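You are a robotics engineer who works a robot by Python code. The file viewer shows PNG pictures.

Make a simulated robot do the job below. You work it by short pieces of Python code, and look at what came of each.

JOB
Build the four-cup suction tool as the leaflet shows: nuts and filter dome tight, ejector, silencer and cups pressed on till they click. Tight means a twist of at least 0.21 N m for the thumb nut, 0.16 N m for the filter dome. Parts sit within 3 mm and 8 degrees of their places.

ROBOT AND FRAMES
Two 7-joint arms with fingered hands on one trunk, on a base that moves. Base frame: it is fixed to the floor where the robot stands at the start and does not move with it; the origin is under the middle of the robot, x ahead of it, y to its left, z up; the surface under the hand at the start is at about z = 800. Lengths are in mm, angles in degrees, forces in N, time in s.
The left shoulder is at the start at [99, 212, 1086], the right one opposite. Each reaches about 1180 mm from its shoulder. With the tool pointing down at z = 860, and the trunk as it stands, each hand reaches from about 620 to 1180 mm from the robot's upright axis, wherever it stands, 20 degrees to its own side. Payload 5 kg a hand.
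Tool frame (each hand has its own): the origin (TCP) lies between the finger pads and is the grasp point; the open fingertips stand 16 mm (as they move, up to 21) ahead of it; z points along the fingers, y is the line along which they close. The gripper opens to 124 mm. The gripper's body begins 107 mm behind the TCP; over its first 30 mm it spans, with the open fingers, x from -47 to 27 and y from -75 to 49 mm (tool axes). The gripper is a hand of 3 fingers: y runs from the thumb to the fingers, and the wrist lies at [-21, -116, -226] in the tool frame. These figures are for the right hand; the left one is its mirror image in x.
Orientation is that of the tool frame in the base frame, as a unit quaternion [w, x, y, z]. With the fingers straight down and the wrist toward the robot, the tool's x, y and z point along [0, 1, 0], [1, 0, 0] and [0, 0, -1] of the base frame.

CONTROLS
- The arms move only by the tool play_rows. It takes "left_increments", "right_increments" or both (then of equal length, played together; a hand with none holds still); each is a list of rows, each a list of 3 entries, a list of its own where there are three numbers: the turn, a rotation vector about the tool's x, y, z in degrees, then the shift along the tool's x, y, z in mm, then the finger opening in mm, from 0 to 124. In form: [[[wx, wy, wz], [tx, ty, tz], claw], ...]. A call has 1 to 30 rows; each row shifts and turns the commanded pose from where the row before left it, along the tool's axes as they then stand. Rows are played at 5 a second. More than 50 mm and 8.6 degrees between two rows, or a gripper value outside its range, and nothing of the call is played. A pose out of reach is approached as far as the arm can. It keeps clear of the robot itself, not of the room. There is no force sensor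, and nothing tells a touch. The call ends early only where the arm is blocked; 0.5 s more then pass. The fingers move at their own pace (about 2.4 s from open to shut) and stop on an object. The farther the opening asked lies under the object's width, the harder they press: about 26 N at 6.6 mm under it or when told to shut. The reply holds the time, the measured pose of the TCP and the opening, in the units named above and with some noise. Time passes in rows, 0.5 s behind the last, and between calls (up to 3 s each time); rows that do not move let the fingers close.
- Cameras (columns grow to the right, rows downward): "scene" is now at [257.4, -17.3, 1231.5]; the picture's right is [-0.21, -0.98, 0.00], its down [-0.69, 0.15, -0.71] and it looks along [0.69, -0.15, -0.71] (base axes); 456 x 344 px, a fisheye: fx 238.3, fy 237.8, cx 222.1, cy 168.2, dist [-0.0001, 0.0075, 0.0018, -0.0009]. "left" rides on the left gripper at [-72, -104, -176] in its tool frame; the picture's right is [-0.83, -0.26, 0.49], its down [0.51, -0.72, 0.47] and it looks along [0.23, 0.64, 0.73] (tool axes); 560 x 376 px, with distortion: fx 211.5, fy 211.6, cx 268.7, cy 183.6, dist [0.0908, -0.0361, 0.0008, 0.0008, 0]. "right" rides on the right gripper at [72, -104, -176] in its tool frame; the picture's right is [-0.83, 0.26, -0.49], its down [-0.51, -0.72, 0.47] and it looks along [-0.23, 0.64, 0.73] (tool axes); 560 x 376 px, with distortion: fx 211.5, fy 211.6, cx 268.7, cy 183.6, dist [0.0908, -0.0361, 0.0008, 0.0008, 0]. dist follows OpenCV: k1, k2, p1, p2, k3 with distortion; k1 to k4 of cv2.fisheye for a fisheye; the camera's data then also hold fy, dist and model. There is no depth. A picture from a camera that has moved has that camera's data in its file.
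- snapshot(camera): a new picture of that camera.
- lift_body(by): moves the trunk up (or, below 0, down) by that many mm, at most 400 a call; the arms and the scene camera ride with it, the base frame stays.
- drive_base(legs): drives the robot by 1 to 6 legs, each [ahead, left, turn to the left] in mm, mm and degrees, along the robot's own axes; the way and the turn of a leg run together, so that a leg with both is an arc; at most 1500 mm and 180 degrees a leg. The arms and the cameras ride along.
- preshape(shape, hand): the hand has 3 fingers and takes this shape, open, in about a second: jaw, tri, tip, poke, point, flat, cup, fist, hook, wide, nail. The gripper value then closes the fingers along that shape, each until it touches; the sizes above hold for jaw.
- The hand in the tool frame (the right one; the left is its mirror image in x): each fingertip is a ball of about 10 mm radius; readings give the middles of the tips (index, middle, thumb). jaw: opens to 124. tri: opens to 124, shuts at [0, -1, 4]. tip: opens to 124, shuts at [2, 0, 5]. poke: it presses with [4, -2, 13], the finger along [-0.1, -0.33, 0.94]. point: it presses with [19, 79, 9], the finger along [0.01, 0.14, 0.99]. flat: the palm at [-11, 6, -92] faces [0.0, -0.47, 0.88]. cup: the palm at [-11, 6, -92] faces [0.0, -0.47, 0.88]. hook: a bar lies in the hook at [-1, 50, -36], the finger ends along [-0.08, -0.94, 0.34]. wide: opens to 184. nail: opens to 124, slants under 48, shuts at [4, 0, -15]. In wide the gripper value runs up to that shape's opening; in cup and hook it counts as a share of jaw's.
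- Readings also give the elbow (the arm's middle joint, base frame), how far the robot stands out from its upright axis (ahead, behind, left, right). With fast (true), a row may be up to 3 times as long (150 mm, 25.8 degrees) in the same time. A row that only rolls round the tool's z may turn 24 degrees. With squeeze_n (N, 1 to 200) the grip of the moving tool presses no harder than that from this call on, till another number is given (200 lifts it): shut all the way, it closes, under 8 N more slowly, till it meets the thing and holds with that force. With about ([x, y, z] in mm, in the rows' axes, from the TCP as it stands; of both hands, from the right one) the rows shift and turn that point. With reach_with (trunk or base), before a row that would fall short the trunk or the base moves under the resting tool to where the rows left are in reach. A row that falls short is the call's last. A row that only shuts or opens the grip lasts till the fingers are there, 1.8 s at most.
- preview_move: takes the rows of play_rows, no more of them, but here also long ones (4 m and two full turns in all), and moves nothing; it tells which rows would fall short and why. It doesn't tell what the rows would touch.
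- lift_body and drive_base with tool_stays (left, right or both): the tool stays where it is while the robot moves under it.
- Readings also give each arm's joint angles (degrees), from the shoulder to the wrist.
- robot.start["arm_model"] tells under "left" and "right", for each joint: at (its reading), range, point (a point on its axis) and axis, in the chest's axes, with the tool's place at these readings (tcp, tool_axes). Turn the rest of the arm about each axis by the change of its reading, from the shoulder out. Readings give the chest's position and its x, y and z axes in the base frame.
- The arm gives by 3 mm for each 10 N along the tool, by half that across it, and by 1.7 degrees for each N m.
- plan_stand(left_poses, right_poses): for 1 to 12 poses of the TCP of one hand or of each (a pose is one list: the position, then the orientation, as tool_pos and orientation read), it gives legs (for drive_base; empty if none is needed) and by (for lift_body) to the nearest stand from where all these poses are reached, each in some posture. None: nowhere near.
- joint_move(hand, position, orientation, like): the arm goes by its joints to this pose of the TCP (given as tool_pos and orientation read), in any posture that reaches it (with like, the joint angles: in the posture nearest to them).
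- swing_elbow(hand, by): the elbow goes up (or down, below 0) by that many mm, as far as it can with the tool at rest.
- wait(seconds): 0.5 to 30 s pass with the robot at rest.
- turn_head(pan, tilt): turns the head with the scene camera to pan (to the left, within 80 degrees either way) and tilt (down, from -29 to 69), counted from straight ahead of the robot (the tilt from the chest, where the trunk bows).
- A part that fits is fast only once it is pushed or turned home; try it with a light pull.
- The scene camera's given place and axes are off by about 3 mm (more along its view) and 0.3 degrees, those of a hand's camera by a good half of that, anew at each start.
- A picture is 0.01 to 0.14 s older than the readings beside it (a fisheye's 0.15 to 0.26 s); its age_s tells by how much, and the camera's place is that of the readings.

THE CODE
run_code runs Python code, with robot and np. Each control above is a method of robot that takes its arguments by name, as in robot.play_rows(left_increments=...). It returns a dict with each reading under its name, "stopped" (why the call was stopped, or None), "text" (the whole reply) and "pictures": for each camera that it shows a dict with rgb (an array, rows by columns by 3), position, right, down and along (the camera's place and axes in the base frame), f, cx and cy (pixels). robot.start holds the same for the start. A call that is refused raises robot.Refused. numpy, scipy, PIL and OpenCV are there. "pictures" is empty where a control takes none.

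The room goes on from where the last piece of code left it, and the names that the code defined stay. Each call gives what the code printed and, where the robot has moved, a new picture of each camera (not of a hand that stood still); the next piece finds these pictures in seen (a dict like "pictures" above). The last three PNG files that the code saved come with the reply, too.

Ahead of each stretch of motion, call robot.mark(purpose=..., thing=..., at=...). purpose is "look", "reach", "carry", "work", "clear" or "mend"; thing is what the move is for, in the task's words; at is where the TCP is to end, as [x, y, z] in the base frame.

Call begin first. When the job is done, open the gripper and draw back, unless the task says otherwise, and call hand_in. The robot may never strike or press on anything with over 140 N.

Request:
begin()

```text
The code runs in /workdir/runs/start0.
time: 0.0
left_tool_pos: [795.6, 333.8, 1114.5]
left_orientation: [0.001, 0.708, 0.707, 0.0]
left_width: 123.7
left_shape: jaw
left_fingertips: [[-8.8, 70.9, 4.0], [16.4, 71.5, 4.6], [-0.1, -72.6, 1.6]]
left_joint angles: [104.4, 37.8, -19.6, 99.8, 47.5, -115.0, 23.8]
left_elbow: [470.6, 495.0, 975.4]
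right_tool_pos: [651.9, -236.4, 1111.5]
right_orientation: [0.0, 0.707, 0.707, -0.001]
right_width: 123.6
right_shape: jaw
right_fingertips: [[8.7, 71.3, 4.8], [-15.8, 72.8, 5.6], [0.1, -71.7, 1.9]]
right_joint angles: [114.5, 51.4, -38.5, 122.6, -109.9, 112.3, -126.1]
right_elbow: [412.0, -574.2, 1051.2]
trunk travel left (down, up): [-275.0, 288.0]
robot x, y, heading: [1.1, -0.5, 0.0]
stands out: [890.0, 297.0, 589.0, 667.0]
chest position: [83.1, -0.1, 1096.8]
chest axes: [[0.8074, 0.0, -0.59], [0.0, 1.0, 0.0], [0.59, 0.0, 0.8074]]
head pan, tilt: [-12.3, 44.9]
at 0 s; pictures: scene, right, left
```

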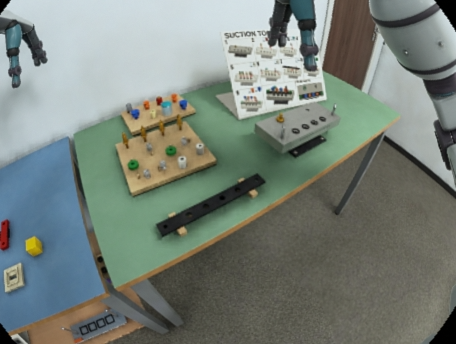

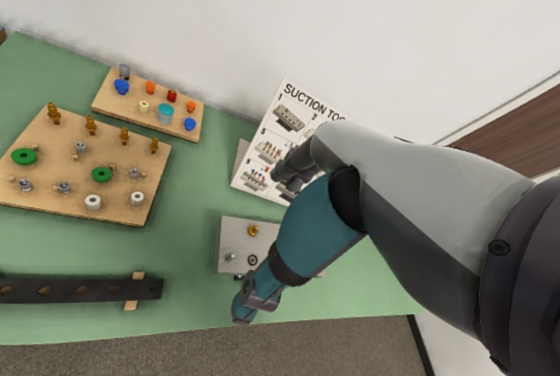

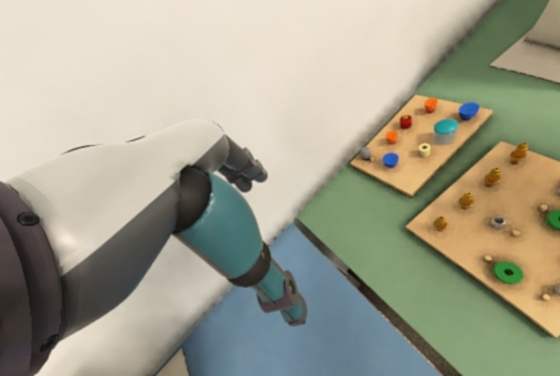

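```python
import numpy as np, cv2, os, json
from PIL import Image
print(robot.start.keys())
for k,v in robot.start.items():
    if k not in('pictures','text'): print(k, v)
P=robot.start['pictures']
for c in P: print(c, {k:v for k,v in P[c].items() if k!='rgb'})
def save(img,name,scale=3,box=None):
    a=img
    if box: a=a[box[1]:box[3],box[0]:box[2]]
    a=cv2.resize(a,None,fx=scale,fy=scale,interpolation=cv2.INTER_CUBIC)
    Image.fromarray(a).save(name)
save(P['scene']['rgb'],'s0.png',3)
save(P['right']['rgb'],'r0.png',3)
save(P['scene']['rgb'],'s0l.png',8,(210,10,350,170))
print(os.getcwd(), os.listdir('.'))
```

```text
dict_keys(['stopped', 'text', 'time', 'left_tool_pos', 'left_orientation', 'left_width', 'left_shape', 'left_fingertips', 'left_joint angles', 'left_elbow', 'right_tool_pos', 'right_orientation', 'right_width', 'right_shape', 'right_fingertips', 'right_joint angles', 'right_elbow', 'trunk travel left (down, up)', 'robot x, y, heading', 'stands out', 'chest position', 'chest axes', 'head pan, tilt', 'pictures', 'arm_model'])
stopped None
time 0.0
left_tool_pos [795.6, 333.8, 1114.5]
left_orientation [0.001, 0.708, 0.707, 0.0]
left_width 123.7
left_shape jaw
left_fingertips [[-8.8, 70.9, 4.0], [16.4, 71.5, 4.6], [-0.1, -72.6, 1.6]]
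left_joint angles [104.4, 37.8, -19.6, 99.8, 47.5, -115.0, 23.8]
left_elbow [470.6, 495.0, 975.4]
right_tool_pos [651.9, -236.4, 1111.5]
right_orientation [0.0, 0.707, 0.707, -0.001]
right_width 123.6
right_shape jaw
right_fingertips [[8.7, 71.3, 4.8], [-15.8, 72.8, 5.6], [0.1, -71.7, 1.9]]
right_joint angles [114.5, 51.4, -38.5, 122.6, -109.9, 112.3, -126.1]
right_elbow [412.0, -574.2, 1051.2]
trunk travel left (down, up) [-275.0, 288.0]
robot x, y, heading [1.1, -0.5, 0.0]
stands out [890.0, 297.0, 589.0, 667.0]
chest position [83.1, -0.1, 1096.8]
chest axes [[0.8074, 0.0, -0.59], [0.0, 1.0, 0.0], [0.59, 0.0, 0.8074]]
head pan, tilt [-12.3, 44.9]
arm_model {'left': {'at': [104.38, 37.85, -19.59, 99.85, 47.52, -115.05, 23.82], 'range': [[-66.0, 170.0], [-23.0, 147.0], [-147.0, 147.0], [2.0, 144.0], [-164.0, 164.0], [-115.0, 115.0], [-172.0, 172.0]], 'point': [[20.0, 127.9, 0.0], [20.0, 211.7, 0.0], [129.8, 299.8, 28.1], [384.7, 495.8, 128.4], [388.2, 464.2, 270.7], [338.6, 354.3, 545.8], [391.3, 354.3, 529.8]], 'axis': [[0.0, -1.0, 0.0], [-0.2484, 0.0, 0.9687], [-0.7649, -0.6136, -0.1961], [0.6432, -0.7439, -0.1811], [0.1651, 0.3658, -0.916], [-0.1169, -0.9149, -0.3864], [-0.9571, 0.0, 0.2897]], 'slides': [False, False, False, False, False, False, False], 'tcp': [565.2, 333.0, 432.0], 'tool_axes': [[0.0, 1.0, -0.0001], [0.8074, 0.0001, 0.59], [0.59, -0.0001, -0.8074]]}, 'right': {'at': [114.48, 51.4, -38.54, 122.56, -109.87, 112.27, -126.07], 'range': [[-66.0, 170.0], [-23.0, 147.0], [-147.0, 147.0], [2.0, 144.0], [-164.0, 164.0], [-115.0, 115.0], [-172.0, 172.0]], 'point': [[20.0, -128.0, 0.0], [20.0, -211.7, 0.0], [101.5, -323.9, 37.1], [295.9, -571.7, 156.5], [286.4, -482.1, 271.1], [224.8, -257.4, 460.6], [277.4, -257.4, 444.7]], 'axis': [[0.0, -1.0, 0.0], [0.4143,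 0.0, -0.9101], [0.5678, -0.7815, 0.2585], [-0.8145, -0.488, 0.3137], [-0.2052, 0.7482, 0.631], [-0.2335, 0.5887, -0.7739], [0.9573, -0.0003, -0.289]], 'slides': [False, False, False, False, False, False, False], 'tcp': [451.4, -236.1, 347.0], 'tool_axes': [[0.0002, 1.0, -0.0002], [0.807, 0.0, 0.5906], [0.5906, -0.0003, -0.807]]}}
scene {'position': array([ 257.4,  -17.3, 1231.5]), 'right': array([-0.2127, -0.9771,  0.    ]), 'down': array([-0.6894,  0.1501, -0.7087]), 'along': array([ 0.6925, -0.1507, -0.7055]), 'f': 238.3, 'cx': 222.1, 'cy': 168.2, 'fy': 237.8, 'dist': array([-0.0001,  0.0075,  0.0018, -0.0009]), 'model': 'fisheye', 'age_s': 0.235}
right {'position': array([ 546.2, -163.7, 1288.7]), 'right': array([ 0.262 , -0.83  ,  0.4924]), 'down': array([-0.7224, -0.507 , -0.4701]), 'along': array([ 0.6399, -0.2326, -0.7324]), 'f': 211.5, 'cx': 268.7, 'cy': 183.6, 'fy': 211.6, 'dist': array([ 0.0908, -0.0361,  0.0008,  0.0008,  0.    ]), 'model': 'radial', 'age_s': 0.048}
left {'position': array([ 688.7,  260.5, 1289.9]), 'right': array([-0.2622, -0.83  , -0.4923]), 'down': array([-0.7207,  0.5077, -0.4721]), 'along': array([ 0.6417,  0.231 , -0.7312]), 'f': 211.5, 'cx': 268.7, 'cy': 183.6, 'fy': 211.6, 'dist': array([ 0.0908, -0.0361,  0.0008,  0.0008,  0.    ]), 'model': 'radial', 'age_s': 0.038}
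/workdir/runs/start0 ['now.json', '.link', 's0.png', '.new', '.mark', '.shown', 'printed.txt', 'pics', 's0l.png', 'r0.png']
at 0 s; pictures: s0.png, r0.png, s0l.png
```

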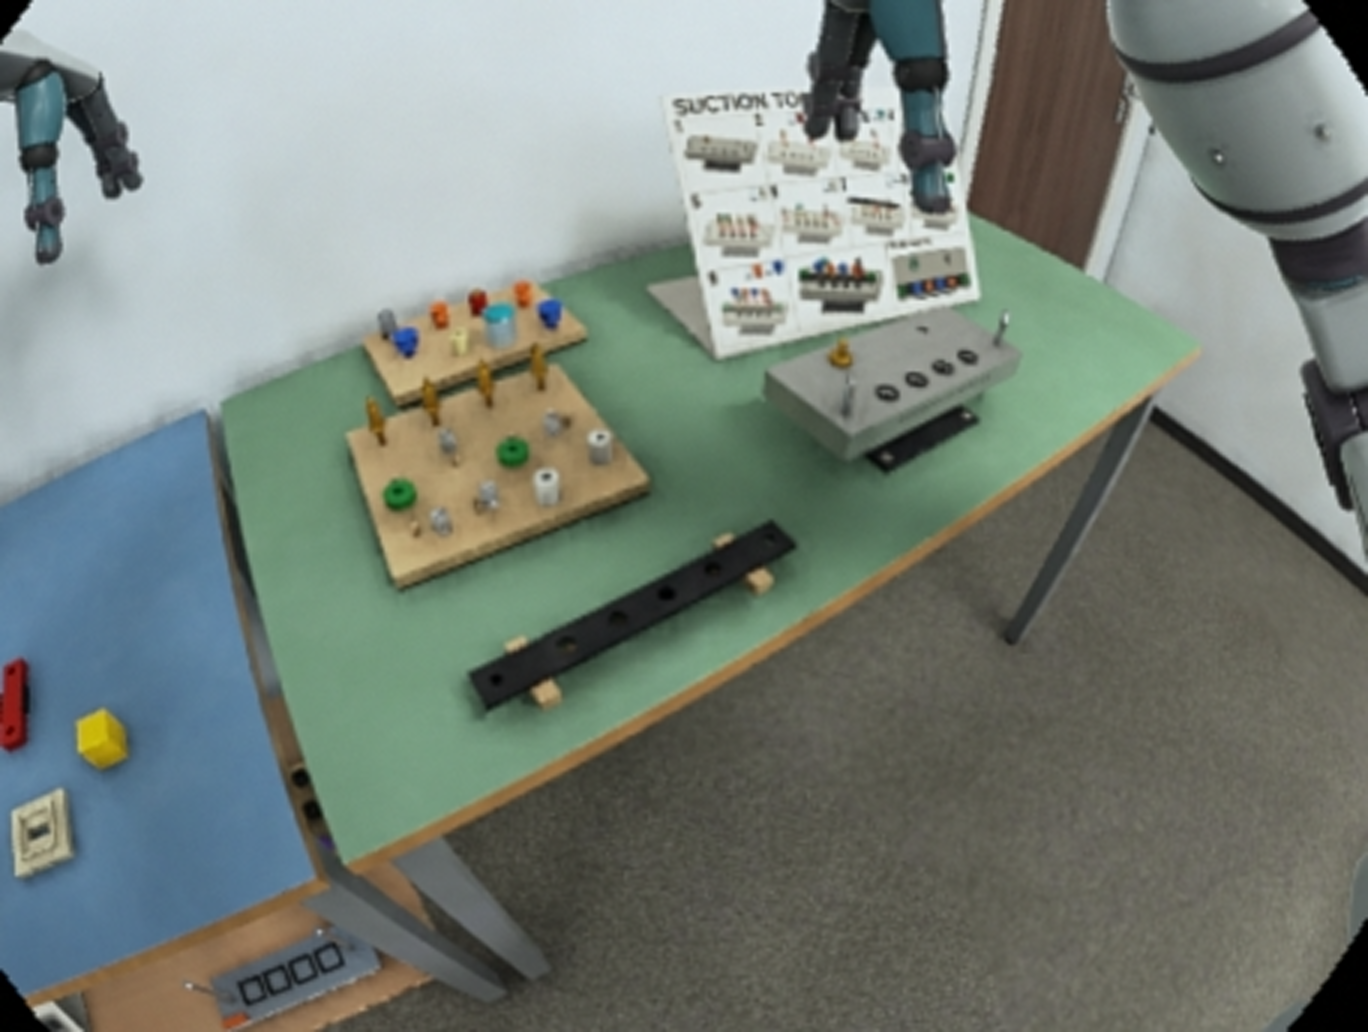

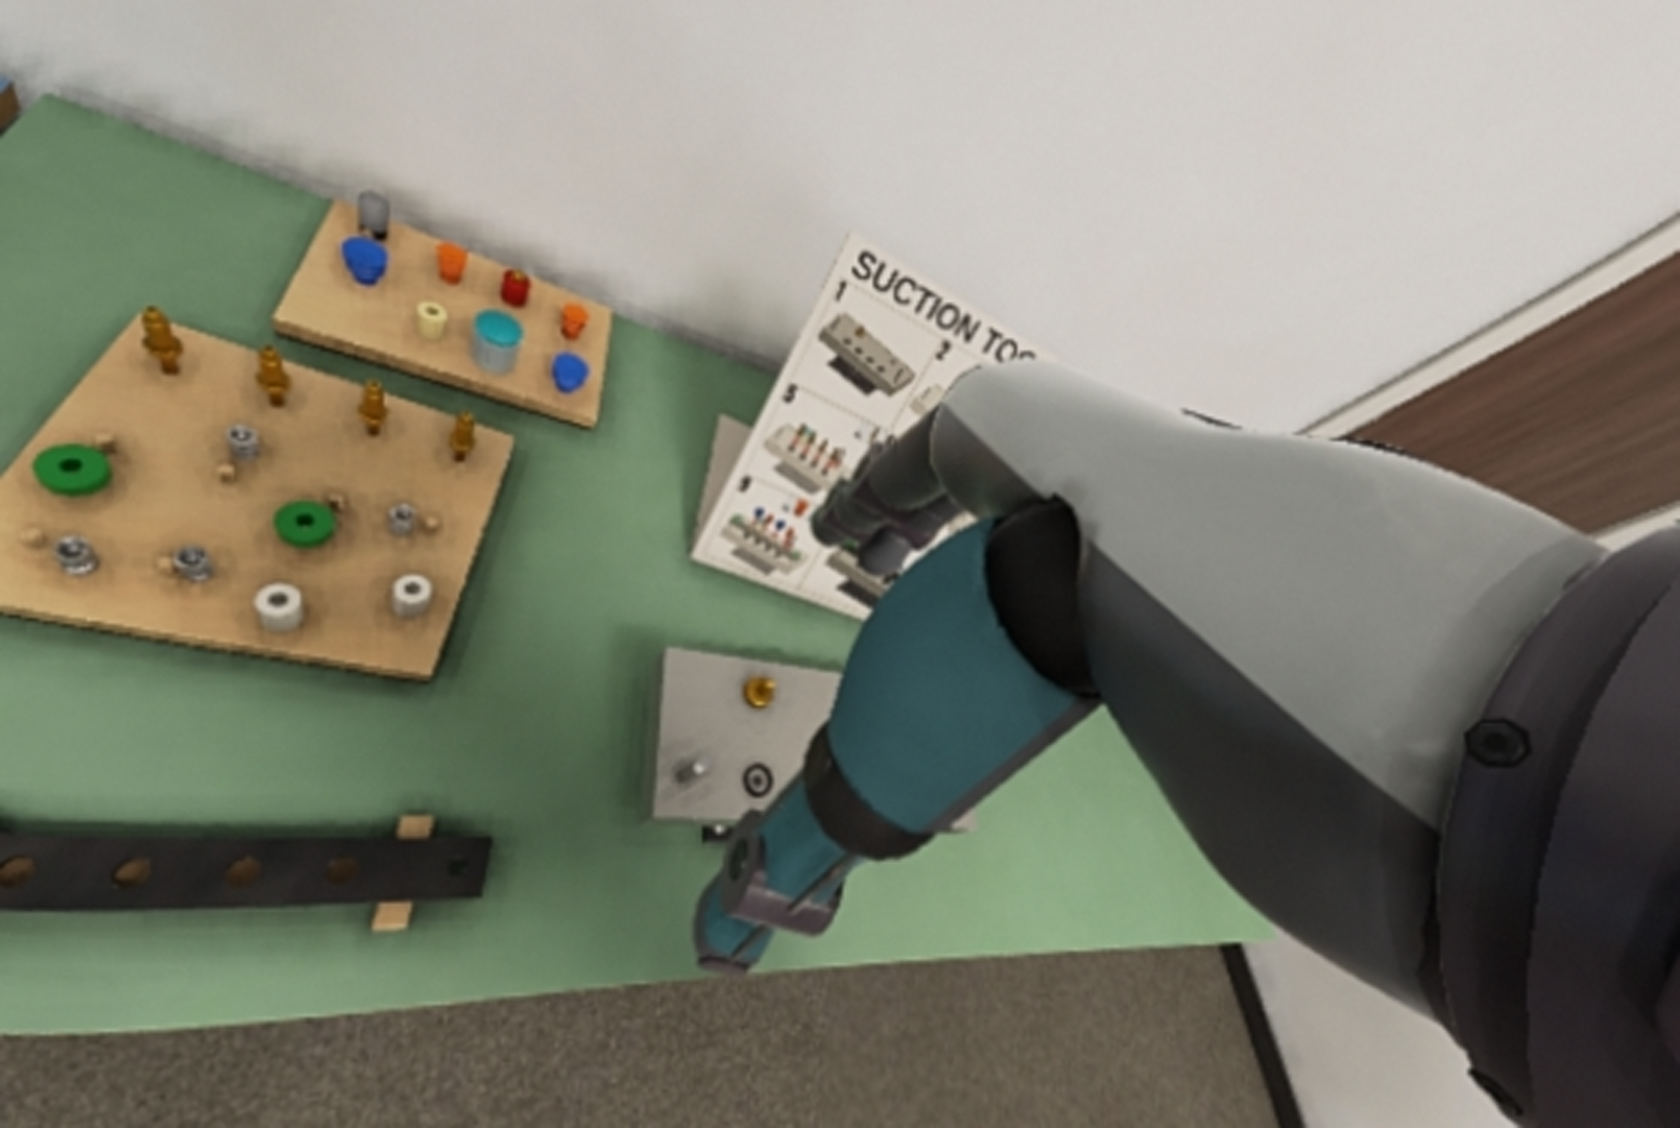

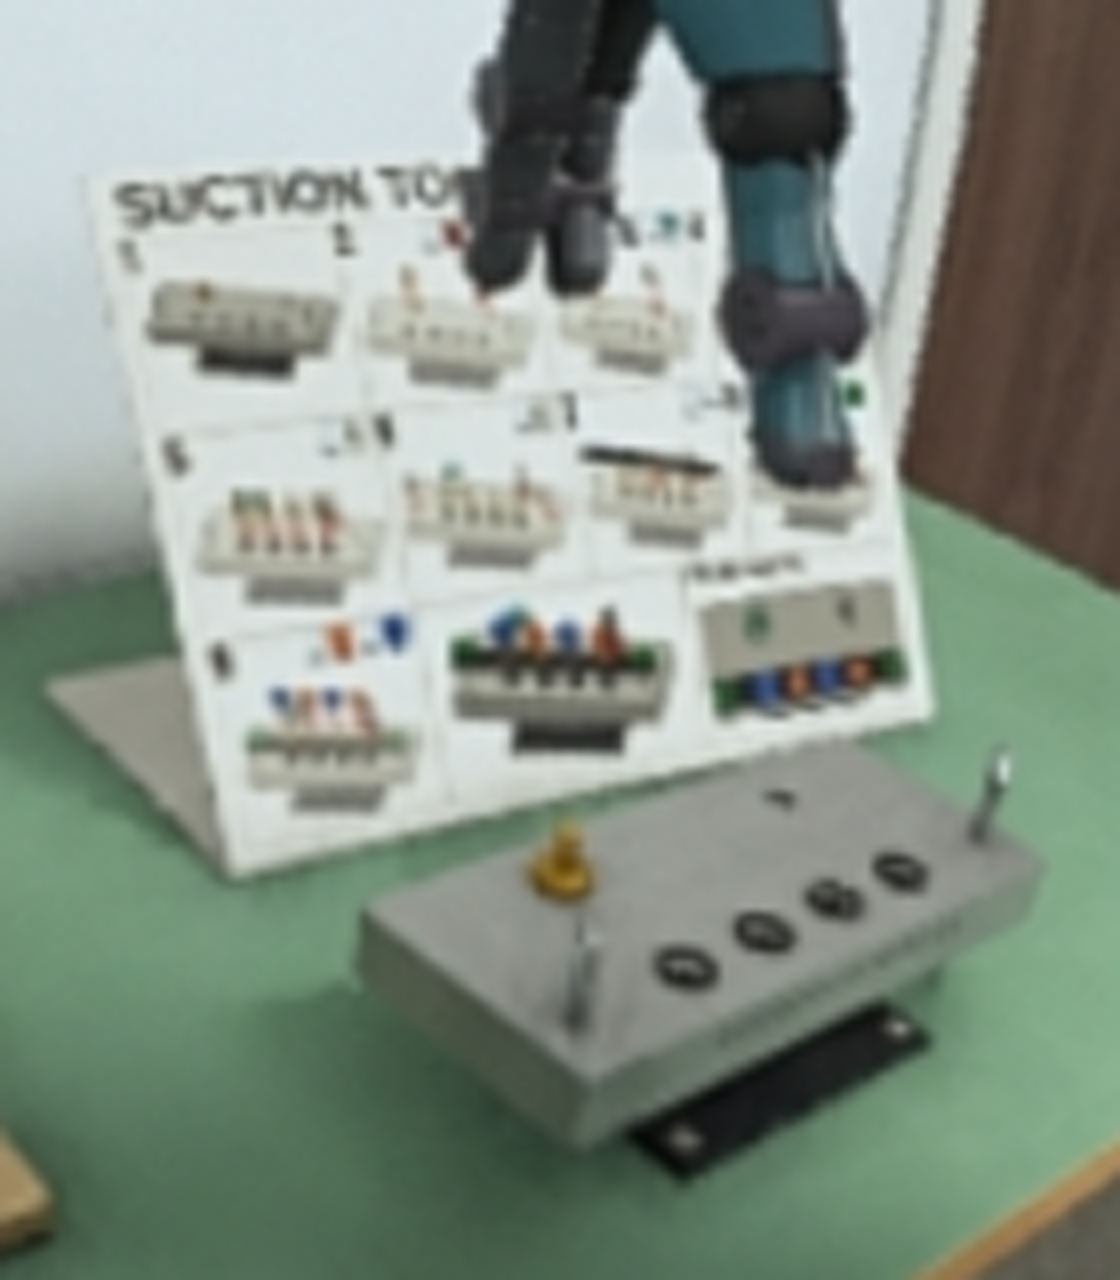

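```python
from scipy.spatial.transform import Rotation as Rot
from scipy.optimize import least_squares
np.set_printoptions(precision=1,suppress=True,linewidth=160)
def Kof(p): return np.array([[p['f'],0,p['cx']],[0,p.get('fy',p['f']),p['cy']],[0,0,1.]])
def Rof(p): return np.array([p['right'],p['down'],p['along']],float)  # rows
def ray(p,uv):
    uv=np.array(uv,float).reshape(-1,1,2)
    if p['model']=='fisheye':
        n=cv2.fisheye.undistortPoints(uv,Kof(p),np.array(p['dist'],float)).reshape(-1,2)
    else:
        n=cv2.undistortPointsIter(uv,Kof(p),np.array(p['dist'],float),None,None,(cv2.TERM_CRITERIA_COUNT|cv2.TERM_CRITERIA_EPS,50,1e-9)).reshape(-1,2)
    d=np.c_[n,np.ones(len(n))]@Rof(p)
    d/=np.linalg.norm(d,axis=1,keepdims=True)
    return d if len(d)>1 else d[0]
def proj(p,X):
    X=np.array(X,float); sh=X.shape
    c=(X.reshape(-1,3)-p['position'])@Rof(p).T
    D=np.array(p['dist'],float)
    x=c[:,0]/c[:,2]; y=c[:,1]/c[:,2]; r2=x*x+y*y
    if p['model']=='fisheye':
        r=np.hypot(c[:,0],c[:,1]); th=np.arctan2(r,c[:,2]); t2=th*th
        td=th*(1+D[0]*t2+D[1]*t2**2+D[2]*t2**3+D[3]*t2**4)
        xd=td*c[:,0]/np.maximum(r,1e-9); yd=td*c[:,1]/np.maximum(r,1e-9)
    else:
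        k=1+D[0]*r2+D[1]*r2**2+D[4]*r2**3
        xd=x*k+2*D[2]*x*y+D[3]*(r2+2*x*x); yd=y*k+D[2]*(r2+2*y*y)+2*D[3]*x*y
    return np.c_[p['f']*xd+p['cx'],p.get('fy',p['f'])*yd+p['cy']].reshape(sh[:-1]+(2,))
def onz(p,uv,z):
    d=ray(p,uv); o=np.array(p['position'])
    t=(z-o[2])/d[...,2]
    return o+d*np.array(t)[...,None]
def tri(obs):
    A=np.zeros((3,3));b=np.zeros(3)
    for p,uv in obs:
        d=ray(p,uv);M=np.eye(3)-np.outer(d,d);A+=M;b+=M@p['position']
    X=np.linalg.solve(A,b)
    return X,[float(np.round(np.linalg.norm(proj(p,X)-uv),2)) for p,uv in obs]
S=P['scene'];Rr=P['right'];L=P['left']
def u3(x,y): return ((x+.5)/3-.5,(y+.5)/3-.5)
pts={'brass':((841,352),(760,692)),'stud':((850,382),(697,768)),'blk_corner':((765,375),(667,650)),'blk_fl':((848,432),(653,815)),
'hole1':((886,392),(758,780)),'green2':((512,449),(304,521)),'sp1':((546,476),(279,600)),'sp2':((599,436),(412,590)),'dome':((499,316),(498,327)),
'barhole':((771,539),(457,866)),'leafBL':((720,357),(692,556)),'leafTL':((664,94),(850,234)),'boardFR':((648,480),(432,675)),'red':((478,294),(515,275)),'tablecorner':((222,402),(48,95))}
for k,(a,b) in pts.items():
    print(k,*tri([(S,u3(*a)),(Rr,u3(*b))]))
for k,a in {'leafBR':(978,298),'tabFL':(347,862),'tabFR':(1198,347),'standback':(648,288)}.items(): print(k,onz(S,u3(*a),800))
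save(L['rgb'],'l0.png',3)
```

```text
brass [ 762.1 -293.5  882.5] [0.7, 0.92]
stud [ 685.5 -264.7  904.9] [0.7, 0.97]
blk_corner [ 768.1 -222.3  860.7] [0.65, 0.83]
blk_fl [ 660.2 -257.9  873.2] [0.85, 1.17]
hole1 [ 708.5 -316.9  872.2] [0.75, 1.03]
green2 [745.2  14.9 833.5] [0.21, 0.34]
sp1 [691.7 -11.9 843.8] [0.28, 0.45]
sp2 [730.8 -61.7 845.2] [0.42, 0.61]
dome [964.4  19.7 848.1] [0.38, 0.56]
barhole [ 605.9 -176.1  822. ] [0.01, 0.04]
leafBL [ 892.4 -214.4  802.9] [0.09, 0.09]
leafTL [1027.  -181.6 1066.3] [0.13, 0.22]
boardFR [698.1 -98.1 815.8] [0.68, 0.93]
red [1033.9   44.1  844.5] [0.33, 0.5]
tablecorner [967.8 374.5 799.2] [0.06, 0.11]
leafBR [ 989.6 -618.7  800. ]
tabFL [410.4 157.3 800. ]
tabFR [ 841.5 -957.4  800. ]
standback [1076.4 -170.   800. ]
at 0 s; pictures: l0.png
```

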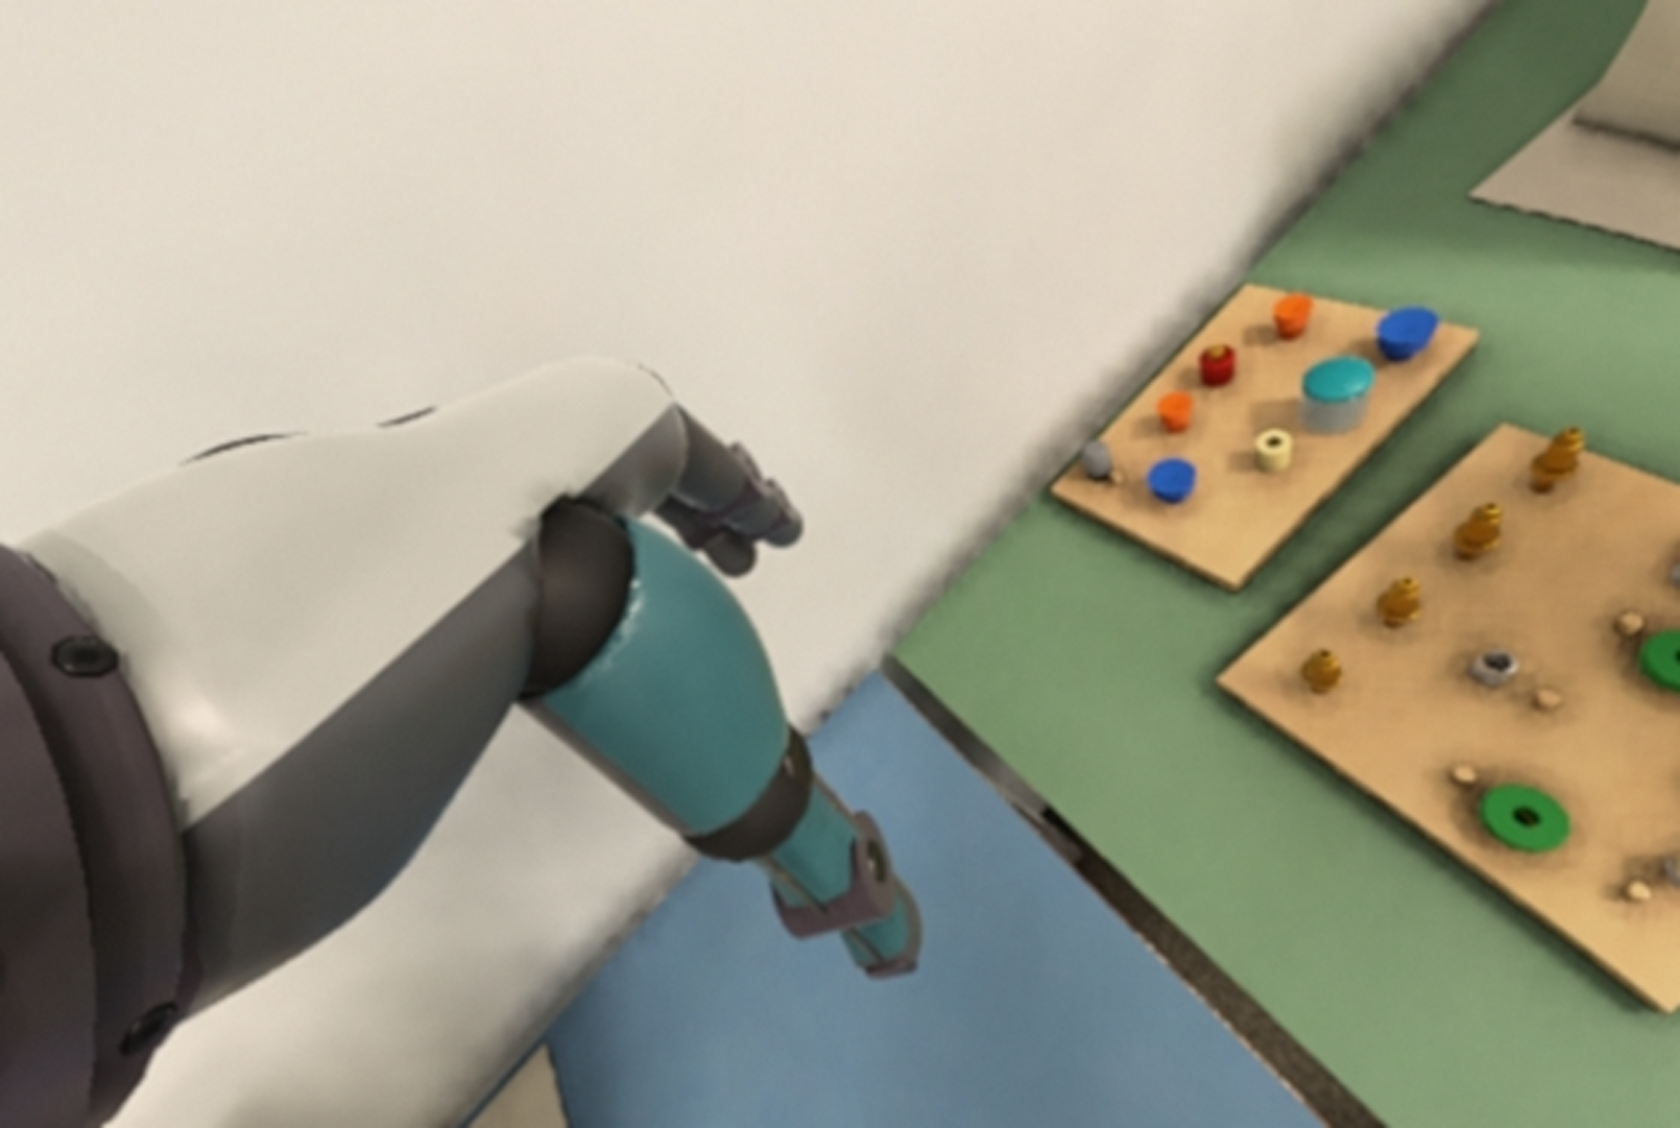

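```python
def q2R(q): return Rot.from_quat([q[1],q[2],q[3],q[0]]).as_matrix()
def R2q(R):
    q=Rot.from_matrix(R).as_quat(); return [float(q[3]),float(q[0]),float(q[1]),float(q[2])]
R0=np.array([[0,1,0],[1,0,0],[0,0,-1.]]).T
def Rz(a): return Rot.from_euler('z',a,degrees=True).as_matrix()
def Rd(yaw=0,pitch=0,roll=0):
    # pitch>0: fingers swing toward tool +y (away from the robot); roll about tool y
    return Rz(yaw)@R0@Rot.from_euler('x',-pitch,degrees=True).as_matrix()@Rot.from_euler('y',roll,degrees=True).as_matrix()
st=robot.start
cmd={h:dict(p=np.array(st[h+'_tool_pos'],float),R=q2R(st[h+'_orientation']),w=124.) for h in('left','right')}
last=st
Rt=q2R(st['right_orientation'])
camR={'right':Rof(P['right'])@Rt,'left':Rof(P['left'])@q2R(st['left_orientation'])}
camT={'right':Rt.T@(P['right']['position']-st['right_tool_pos']),'left':q2R(st['left_orientation']).T@(P['left']['position']-st['left_tool_pos'])}
print(camT); print(np.round(camR['right'],4).tolist())
def vcam(p,R,h='right'):
    c=dict(P[h]); c['position']=np.array(p)+R@camT[h]; M=camR[h]@R.T
    c['right'],c['down'],c['along']=M; return c
LBL=np.array([892.4,-214.4,802.9]);LTL=np.array([1027,-181.6,1066.3]);lx=np.array([97.2,-404.3,0]);lx=lx/np.linalg.norm(lx)*420
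leaf=np.array([LBL,LTL,LTL+lx,LBL+lx]); ln=np.cross(lx,LTL-LBL); ln/=np.linalg.norm(ln); print(np.round(ln,3),np.linalg.norm(LTL-LBL))
blk=np.array([[768,-222,870],[660,-258,870],[740,-500,870],[850,-465,870]])
ims=[]
for p,R in [((840,-520,960),Rd(0,0)),((830,-520,960),Rd(-10,10)),((850,-500,940),Rd(0,15)),((840,-560,960),Rd(-15,20,0))]:
    c=vcam(p,R); im=P['right']['rgb'].copy()
    cv2.polylines(im,[proj(c,leaf).astype(np.int32)],True,(255,0,0),2);cv2.polylines(im,[proj(c,blk).astype(np.int32)],True,(0,0,255),2)
    tips=np.array(p)+np.array([[9,91,14],[-16,91,14],[0,91,-60]])@R.T
    print(c['position'],(c['position']-LBL)@ln,(tips-LBL)@ln)
    ims.append(im)
save(np.vstack([np.hstack(ims[:2]),np.hstack(ims[2:])]),'v.png',1)
```

```text
{'right': array([  72.4, -106. , -177.2]), 'left': array([ -73.7, -106.5, -175.4])}
[[-0.8307, 0.2613, -0.4916], [-0.5063, -0.7217, 0.4718], [-0.2316, 0.6409, 0.7318]]
[-0.9 -0.2  0.5] 297.611424511896
[ 734.  -447.6 1137.2] 340.09523383449573 [ 94.8  99.9 131.1]
[ 709.5 -425.2 1116.1] 346.7518406402913 [113.1 121.9 160.6]
[ 701.8 -427.6 1083.7] 338.81639172320155 [ 83.4  88.6 135.1]
[ 704.1 -448.6 1090.2] 344.2732046096022 [124.1 134.6 179.9]
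at 0 s; pictures: v.png
```

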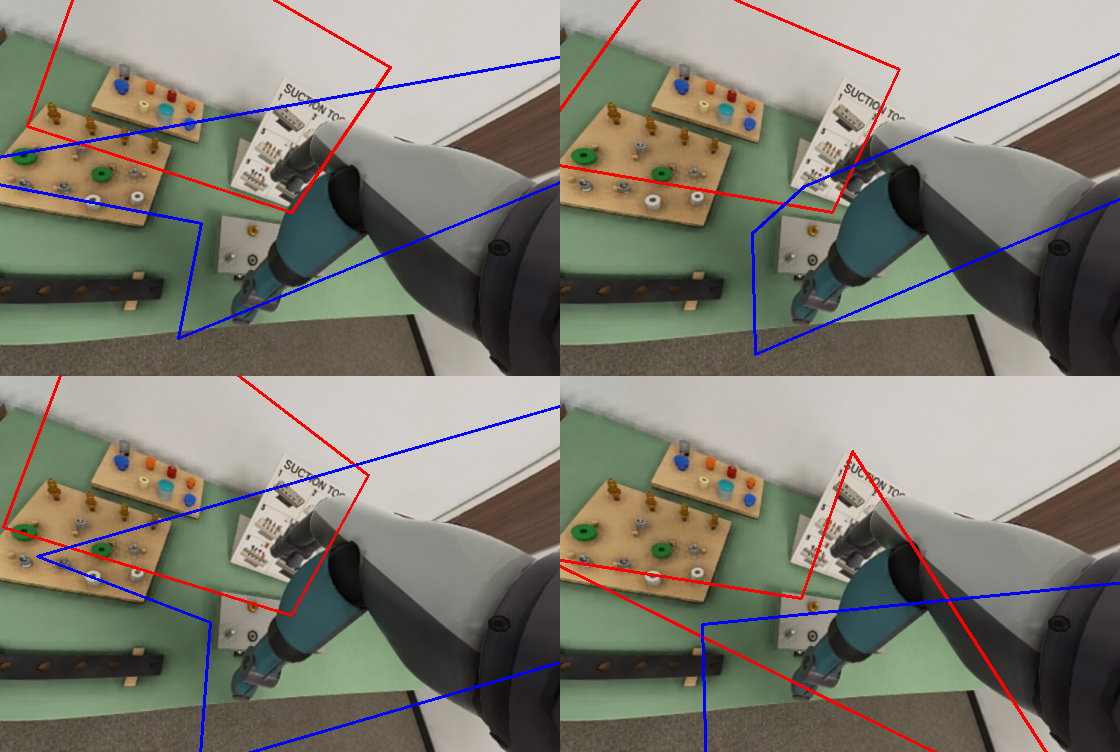

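```python
from scipy.spatial.transform import Slerp
def plan(h,wps,vmax=200.,wmax=38.,n=None,ease=True,blend=0.):
    """wps: list of (p,R,w). returns rows + end pose; smooth along a polyline with rounded corners"""
    p=cmd[h]['p'].copy();R=cmd[h]['R'].copy();w=cmd[h]['w']
    Ps=[p];Rs=[R];Ws=[w]
    for a in wps:
        Ps.append(np.array(a[0],float) if a[0] is not None else Ps[-1]);Rs.append(a[1] if a[1] is not None else Rs[-1]);Ws.append(a[2] if len(a)>2 and a[2] is not None else Ws[-1])
    T=[0]
    for i in range(1,len(Ps)):
        ang=np.degrees(np.linalg.norm(Rot.from_matrix(Rs[i-1].T@Rs[i]).as_rotvec()))
        T.append(T[-1]+max(np.linalg.norm(Ps[i]-Ps[i-1])/vmax,ang/wmax,1e-3))
    T=np.array(T);tot=T[-1]
    ramp=min(0.4,tot) if ease else 0
    if n is None: n=max(1,int(np.ceil((tot+ramp)*5-1e-6)))
    tt=np.linspace(0,tot+ramp,n+1)
    def s(t):
        if ramp==0: return t
        if t<ramp: return t*t/(2*ramp)
        if t>tot: return tot-(tot+ramp-t)**2/(2*ramp)
        return t-ramp/2
    ss=np.clip([s(t) for t in tt],0,tot); ss[-1]=tot
    sl=Slerp(T,Rot.from_matrix(np.array(Rs)))
    Pa=np.array(Ps)
    def at(x): return np.array([np.interp(x,T,Pa[:,k]) for k in range(3)])
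    poses=[]
    for x in ss[1:]:
        b=min(blend,x,tot-x)
        pp=np.mean([at(x+d) for d in np.linspace(-b,b,9)],axis=0) if b>0 else at(x)
        poses.append((pp,sl(x).as_matrix(),float(np.interp(x,T,Ws))))
    return poses
def torows(h,poses):
    p=cmd[h]['p'].copy();R=cmd[h]['R'].copy();rows=[]
    for pp,RR,w in poses:
        rows.append([np.degrees(Rot.from_matrix(R.T@RR).as_rotvec()).round(4).tolist(),(R.T@(pp-p)).round(3).tolist(),round(float(w),2)])
        p,R=pp,RR
    return rows
def meas(h,r=None):
    r=r or last; return np.array(r[h+'_tool_pos'],float),q2R(r[h+'_orientation'])
def report(h,r):
    p,R=meas(h,r); e=np.degrees(Rot.from_matrix(R@cmd[h]['R'].T).as_rotvec())
    print(f"t={r['time']} {h} pos",p,'err',p-cmd[h]['p'],'roterr',np.round(e,2).tolist(),'w',r[h+'_width'],'stop',r['stopped'],'J',r[h+'_joint angles'])
def play(h,poses,quiet=False,**kw):
    global last
    r=None
    for i in range(0,len(poses),30):
        ch=poses[i:i+30]; rows=torows(h,ch)
        r=robot.play_rows(**{h+'_increments':rows},**kw); last=r
        cmd[h].update(p=np.array(ch[-1][0],float),R=ch[-1][1],w=ch[-1][2])
        if r['stopped']:
            print('STOPPED',r['stopped']); print(r['text']); break
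    if not quiet: report(h,r)
    return r
def preview(h,poses):
    rows=torows(h,poses[:30]); r=robot.preview_move(**{h+'_increments':rows}); return r['text']
best=[]
rng=np.random.default_rng(0)
handpoly=np.array([[225,330],[232,290],[262,225],[262,165],[315,115],[360,115],[560,165],[560,376],[225,376]],np.float32)
grid=np.array([LBL+(LTL-LBL)*a+lx*b for a in np.linspace(0.02,.88,5) for b in np.linspace(0.01,.99,7)])
hp=np.array([[9,91,14],[-16,91,14],[0,91,-60],[0,-83,14],[-30,60,-130]])
for i in range(40000):
    p=rng.uniform([780,-640,930],[980,-400,1080]);a=rng.uniform([-15,0,-10],[30,45,10]);R=Rd(*a)
    tips=p+hp@R.T
    if ((tips-LBL)@ln).min()<45 or tips[:,2].min()<935: continue
    c=vcam(p,R)
    if ((grid-c['position'])@c['along']).min()<100: continue
    cc=(grid-c['position'])@Rof(c).T
    if (np.hypot(cc[:,0],cc[:,1])/cc[:,2]).max()>1.45: continue
    uv=proj(c,grid)
    if uv[:,0].min()<5 or uv[:,1].min()<5 or uv[:,0].max()>555 or uv[:,1].max()>370: continue
    if max(cv2.pointPolygonTest(handpoly,(float(u),float(v)),False) for u,v in uv)>0: continue
    g=uv.reshape(5,7,2); sc=min(np.linalg.norm(np.diff(g,axis=1),axis=2).min()/68.6,np.linalg.norm(np.diff(g,axis=0),axis=2).min()/64)
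    best.append((sc,p,a))
best.sort(key=lambda x:-x[0])
for b in best[:8]: print(round(b[0],2),b[1],b[2])
```

```text
0.39 [ 850.7 -633.1 1061.2] [ 2.9  2.1 10. ]
0.37 [ 780.2 -592.9 1056.9] [-6.2  4.5  9.7]
at 0 s; pictures: none, as the robot has not moved
```

```python
def drawseg(im,c,A,B,col,n=20,sc=1):
    X=np.linspace(A,B,n);cc=(X-c['position'])@Rof(c).T
    ok=(cc[:,2]>10)&(np.hypot(cc[:,0],cc[:,1])/np.maximum(cc[:,2],1e-6)<1.55)
    uv=proj(c,X)*sc
    for i in range(n-1):
        if ok[i] and ok[i+1]: cv2.line(im,tuple(int(v) for v in uv[i]),tuple(int(v) for v in uv[i+1]),col,1)
ims=[]
cands=[((860,-540,960),(0,5,0)),((880,-560,970),(8,8,0)),((890,-600,980),(15,10,5)),((850,-560,1000),(5,15,10)),((880,-520,1000),(0,0,0)),((900,-580,950),(10,20,0))]
for p,a in cands:
    R=Rd(*a);c=vcam(p,R); im=P['right']['rgb'].copy()//2
    up=LTL-LBL
    for t in (0,.3,.6,.89,1): drawseg(im,c,LBL+up*t,LBL+up*t+lx,(255,0,0))
    for t in (0,.25,.5,.75,1): drawseg(im,c,LBL+lx*t,LBL+up+lx*t,(255,0,0))
    for i in range(4): drawseg(im,c,blk[i],blk[(i+1)%4],(0,255,255))
    tips=np.array(p)+hp@R.T
    print(c['position'],(c['position']-LBL)@ln,(tips-LBL)@ln,tips[:,2].min())
    ims.append(im)
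save(np.vstack([np.hstack(ims[:3]),np.hstack(ims[3:])]),'v.png',1)
```

```text
[ 739.  -467.6 1127.2] 335.34955193983564 [ 84.7  89.8 126.4 228.6 195.6] 938.81934757866
[ 741.6 -506.3 1130.7] 342.73512999828375 [ 77.5  79.7 121.5 218.8 189.9] 944.5848796579326
[ 743.9 -580.4 1141.6] 361.2110806918999 [ 84.5  82.6 128.8 221.4 193.6] 951.852357582979
[ 696.3 -532.7 1153.2] 397.7011267390401 [124.  124.3 175.1 250.3 246.1] 965.200501860592
[ 774.  -447.6 1177.2] 324.2941435067905 [ 79.   84.1 115.3 230.6 180.7] 986.0
[ 729.7 -536.5 1080.2] 335.73425349555254 [ 65.7  67.  120.9 182.9 195.1] 908.4566314129668
at 0 s; pictures: v.png
```

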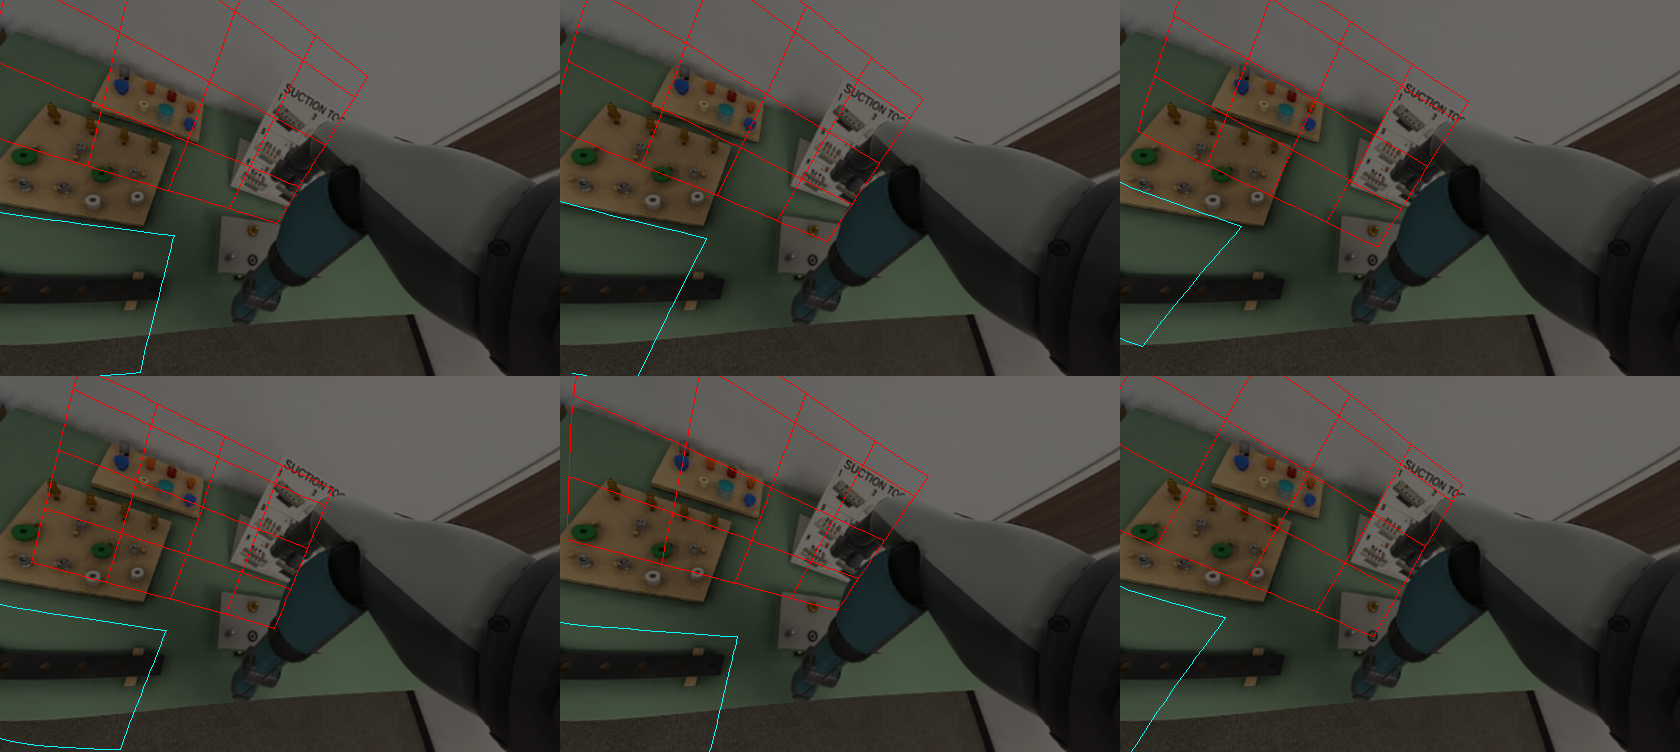

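```python
tp=(895,-565,975)
poses=plan('right',[(tp,Rd(8,6,0),50)],vmax=220)
print(len(poses),preview('right',poses))
robot.mark(purpose='look',thing='leaflet',at=list(tp))
r=play('right',poses)
def snap(cam,n=4):
    ps=[robot.snapshot(camera=cam)['pictures'][cam] for i in range(n)]
    c=dict(ps[-1]); c['rgb']=np.mean([p['rgb'].astype(float) for p in ps],axis=0).round().astype(np.uint8)
    for k in('position','right','down','along'): c[k]=np.mean([p[k] for p in ps],axis=0)
    U,_,V=np.linalg.svd(Rof(c)); c['right'],c['down'],c['along']=U@V
    return c
def rectify(c,O,ex,ey,W,H,s):
    xs,ys=np.meshgrid((np.arange(int(W*s))+.5)/s,(np.arange(int(H*s))+.5)/s)
    X=np.array(O)+xs[...,None]*ex+ys[...,None]*ey
    uv=proj(c,X).astype(np.float32)
    cc=(X-c['position'])@Rof(c).T
    if c['model']!='fisheye':
        bad=(cc[...,2]<10)|(np.hypot(cc[...,0],cc[...,1])/np.maximum(cc[...,2],1e-6)>1.65); uv[bad]=-10
    return cv2.remap(c['rgb'],uv[...,0],uv[...,1],cv2.INTER_CUBIC)
c1=snap('right',6)
ex=lx/420;ey=(LBL-LTL)/np.linalg.norm(LBL-LTL)
Image.fromarray(rectify(c1,LTL-10*ex-10*ey,ex,ey,440,317,3.6)).save('leaf1.png')
```

```text
12 right hand would fall short: row 11 (row 11: joint 7 at its end (1 is at the shoulder); short by 29.0 mm and 1.0 degrees; another posture of the arm reaches the last pose; with reach_with the robot looks for a place from which the rows are in reach)
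right fingertips at the last pose, as now bent (base frame): [[964.0, -546.0, 979.0], [969.0, -570.0, 978.0], [825.0, -574.0, 966.0]]
t=4.1 right pos [ 870.8 -536.3  985.6] err [-24.2  28.7  10.6] roterr [-0.1, 0.47, -0.54] w 52.5 stop None J [133.1, 68.3, -85.2, 81.9, -94.2, 59.2, -172.7]
at 4 s; pictures: scene, right, leaf1.png
```

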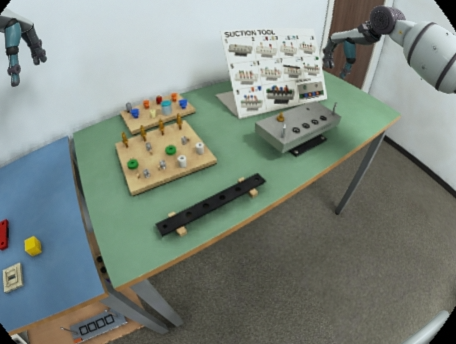

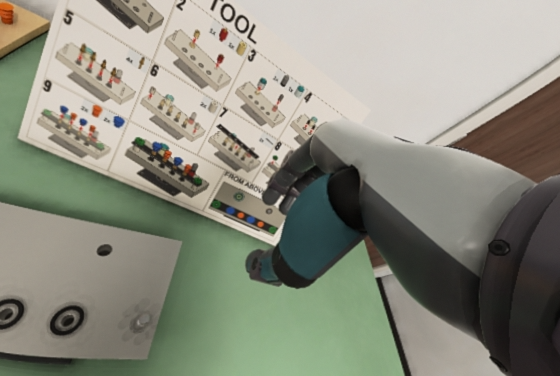

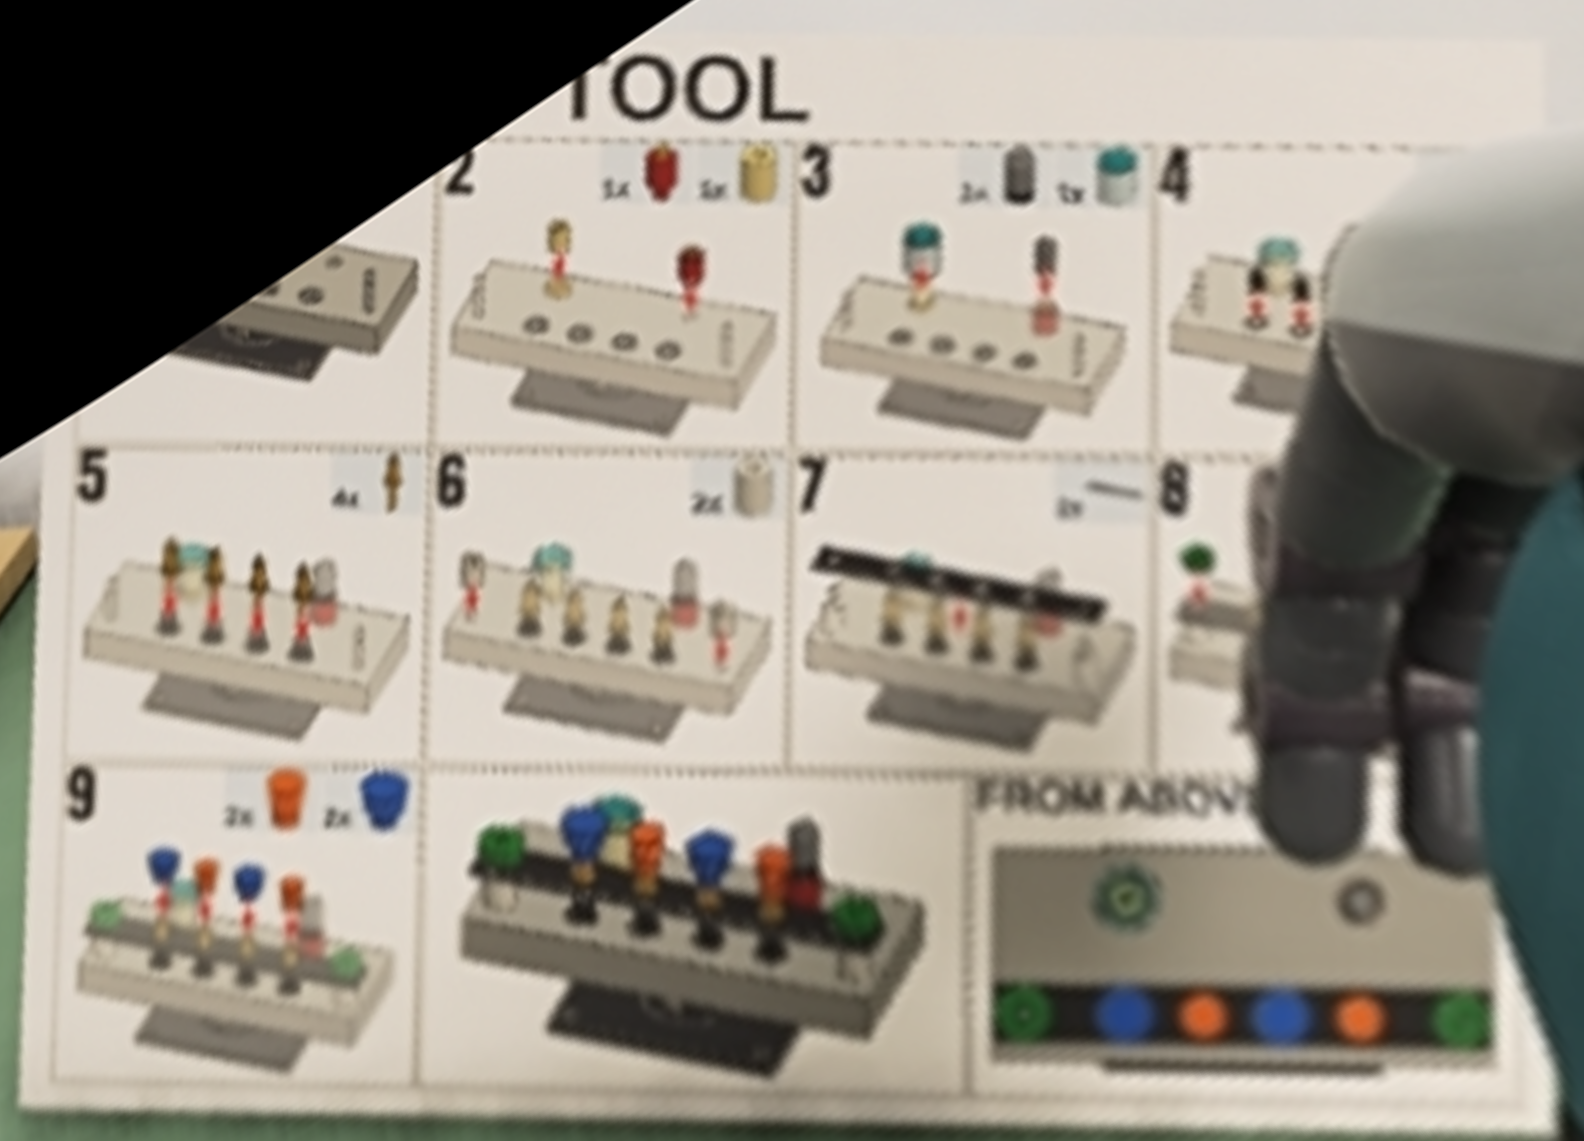

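```python
print(r['text'])
s1=snap('scene',12)
Image.fromarray(rectify(s1,LTL-10*ex-10*ey,ex,ey,440,317,3)).save('leaf_s.png')
Image.fromarray(rectify(c1,LTL+105*ex+25*ey,ex,ey,220,180,7)).save('leaf2.png')
save(c1['rgb'],'blk.png',6,(0,190,220,376))
```

```text
time: 4.1
left_tool_pos: [793.8, 333.7, 1114.3]
left_orientation: [0.001, 0.708, 0.707, 0.0]
left_width: 123.7
left_shape: jaw
left_fingertips: [[-8.8, 70.9, 4.0], [16.4, 71.5, 4.6], [-0.1, -72.6, 1.6]]
left_joint angles: [104.8, 37.8, -19.6, 99.7, 47.6, -115.3, 23.8]
left_elbow: [472.0, 493.9, 975.1]
right_tool_pos: [870.8, -536.3, 985.6]
right_orientation: [0.032, 0.659, 0.751, 0.036]
right_width: 52.5
right_shape: jaw
right_fingertips: [[7.9, 36.2, 4.8], [-15.6, 36.3, 4.2], [0.1, -37.2, 2.7]]
right_joint angles: [133.1, 68.3, -85.2, 81.9, -94.2, 59.2, -172.7]
right_elbow: [308.1, -643.0, 1111.8]
right hand out of reach, approached as far as the arm can: row 11 (row 11: joint 7 at its end (1 is at the shoulder); short by 28.0 mm and 1.0 degrees)
right joints allow a turn about the tool's z of: [170.0, 0.0]
trunk travel left (down, up): [-275.0, 288.0]
robot x, y, heading: [1.1, -0.5, 0.0]
stands out: [949.0, 298.0, 589.0, 717.0]
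chest position: [81.0, 0.0, 1095.7]
chest axes: [[0.8063, -0.0001, -0.5916], [0.0, 1.0, 0.0], [0.5916, 0.0, 0.8063]]
head pan, tilt: [-12.3, 44.9]
at 4 s; pictures: leaf_s.png, leaf2.png, blk.png
```

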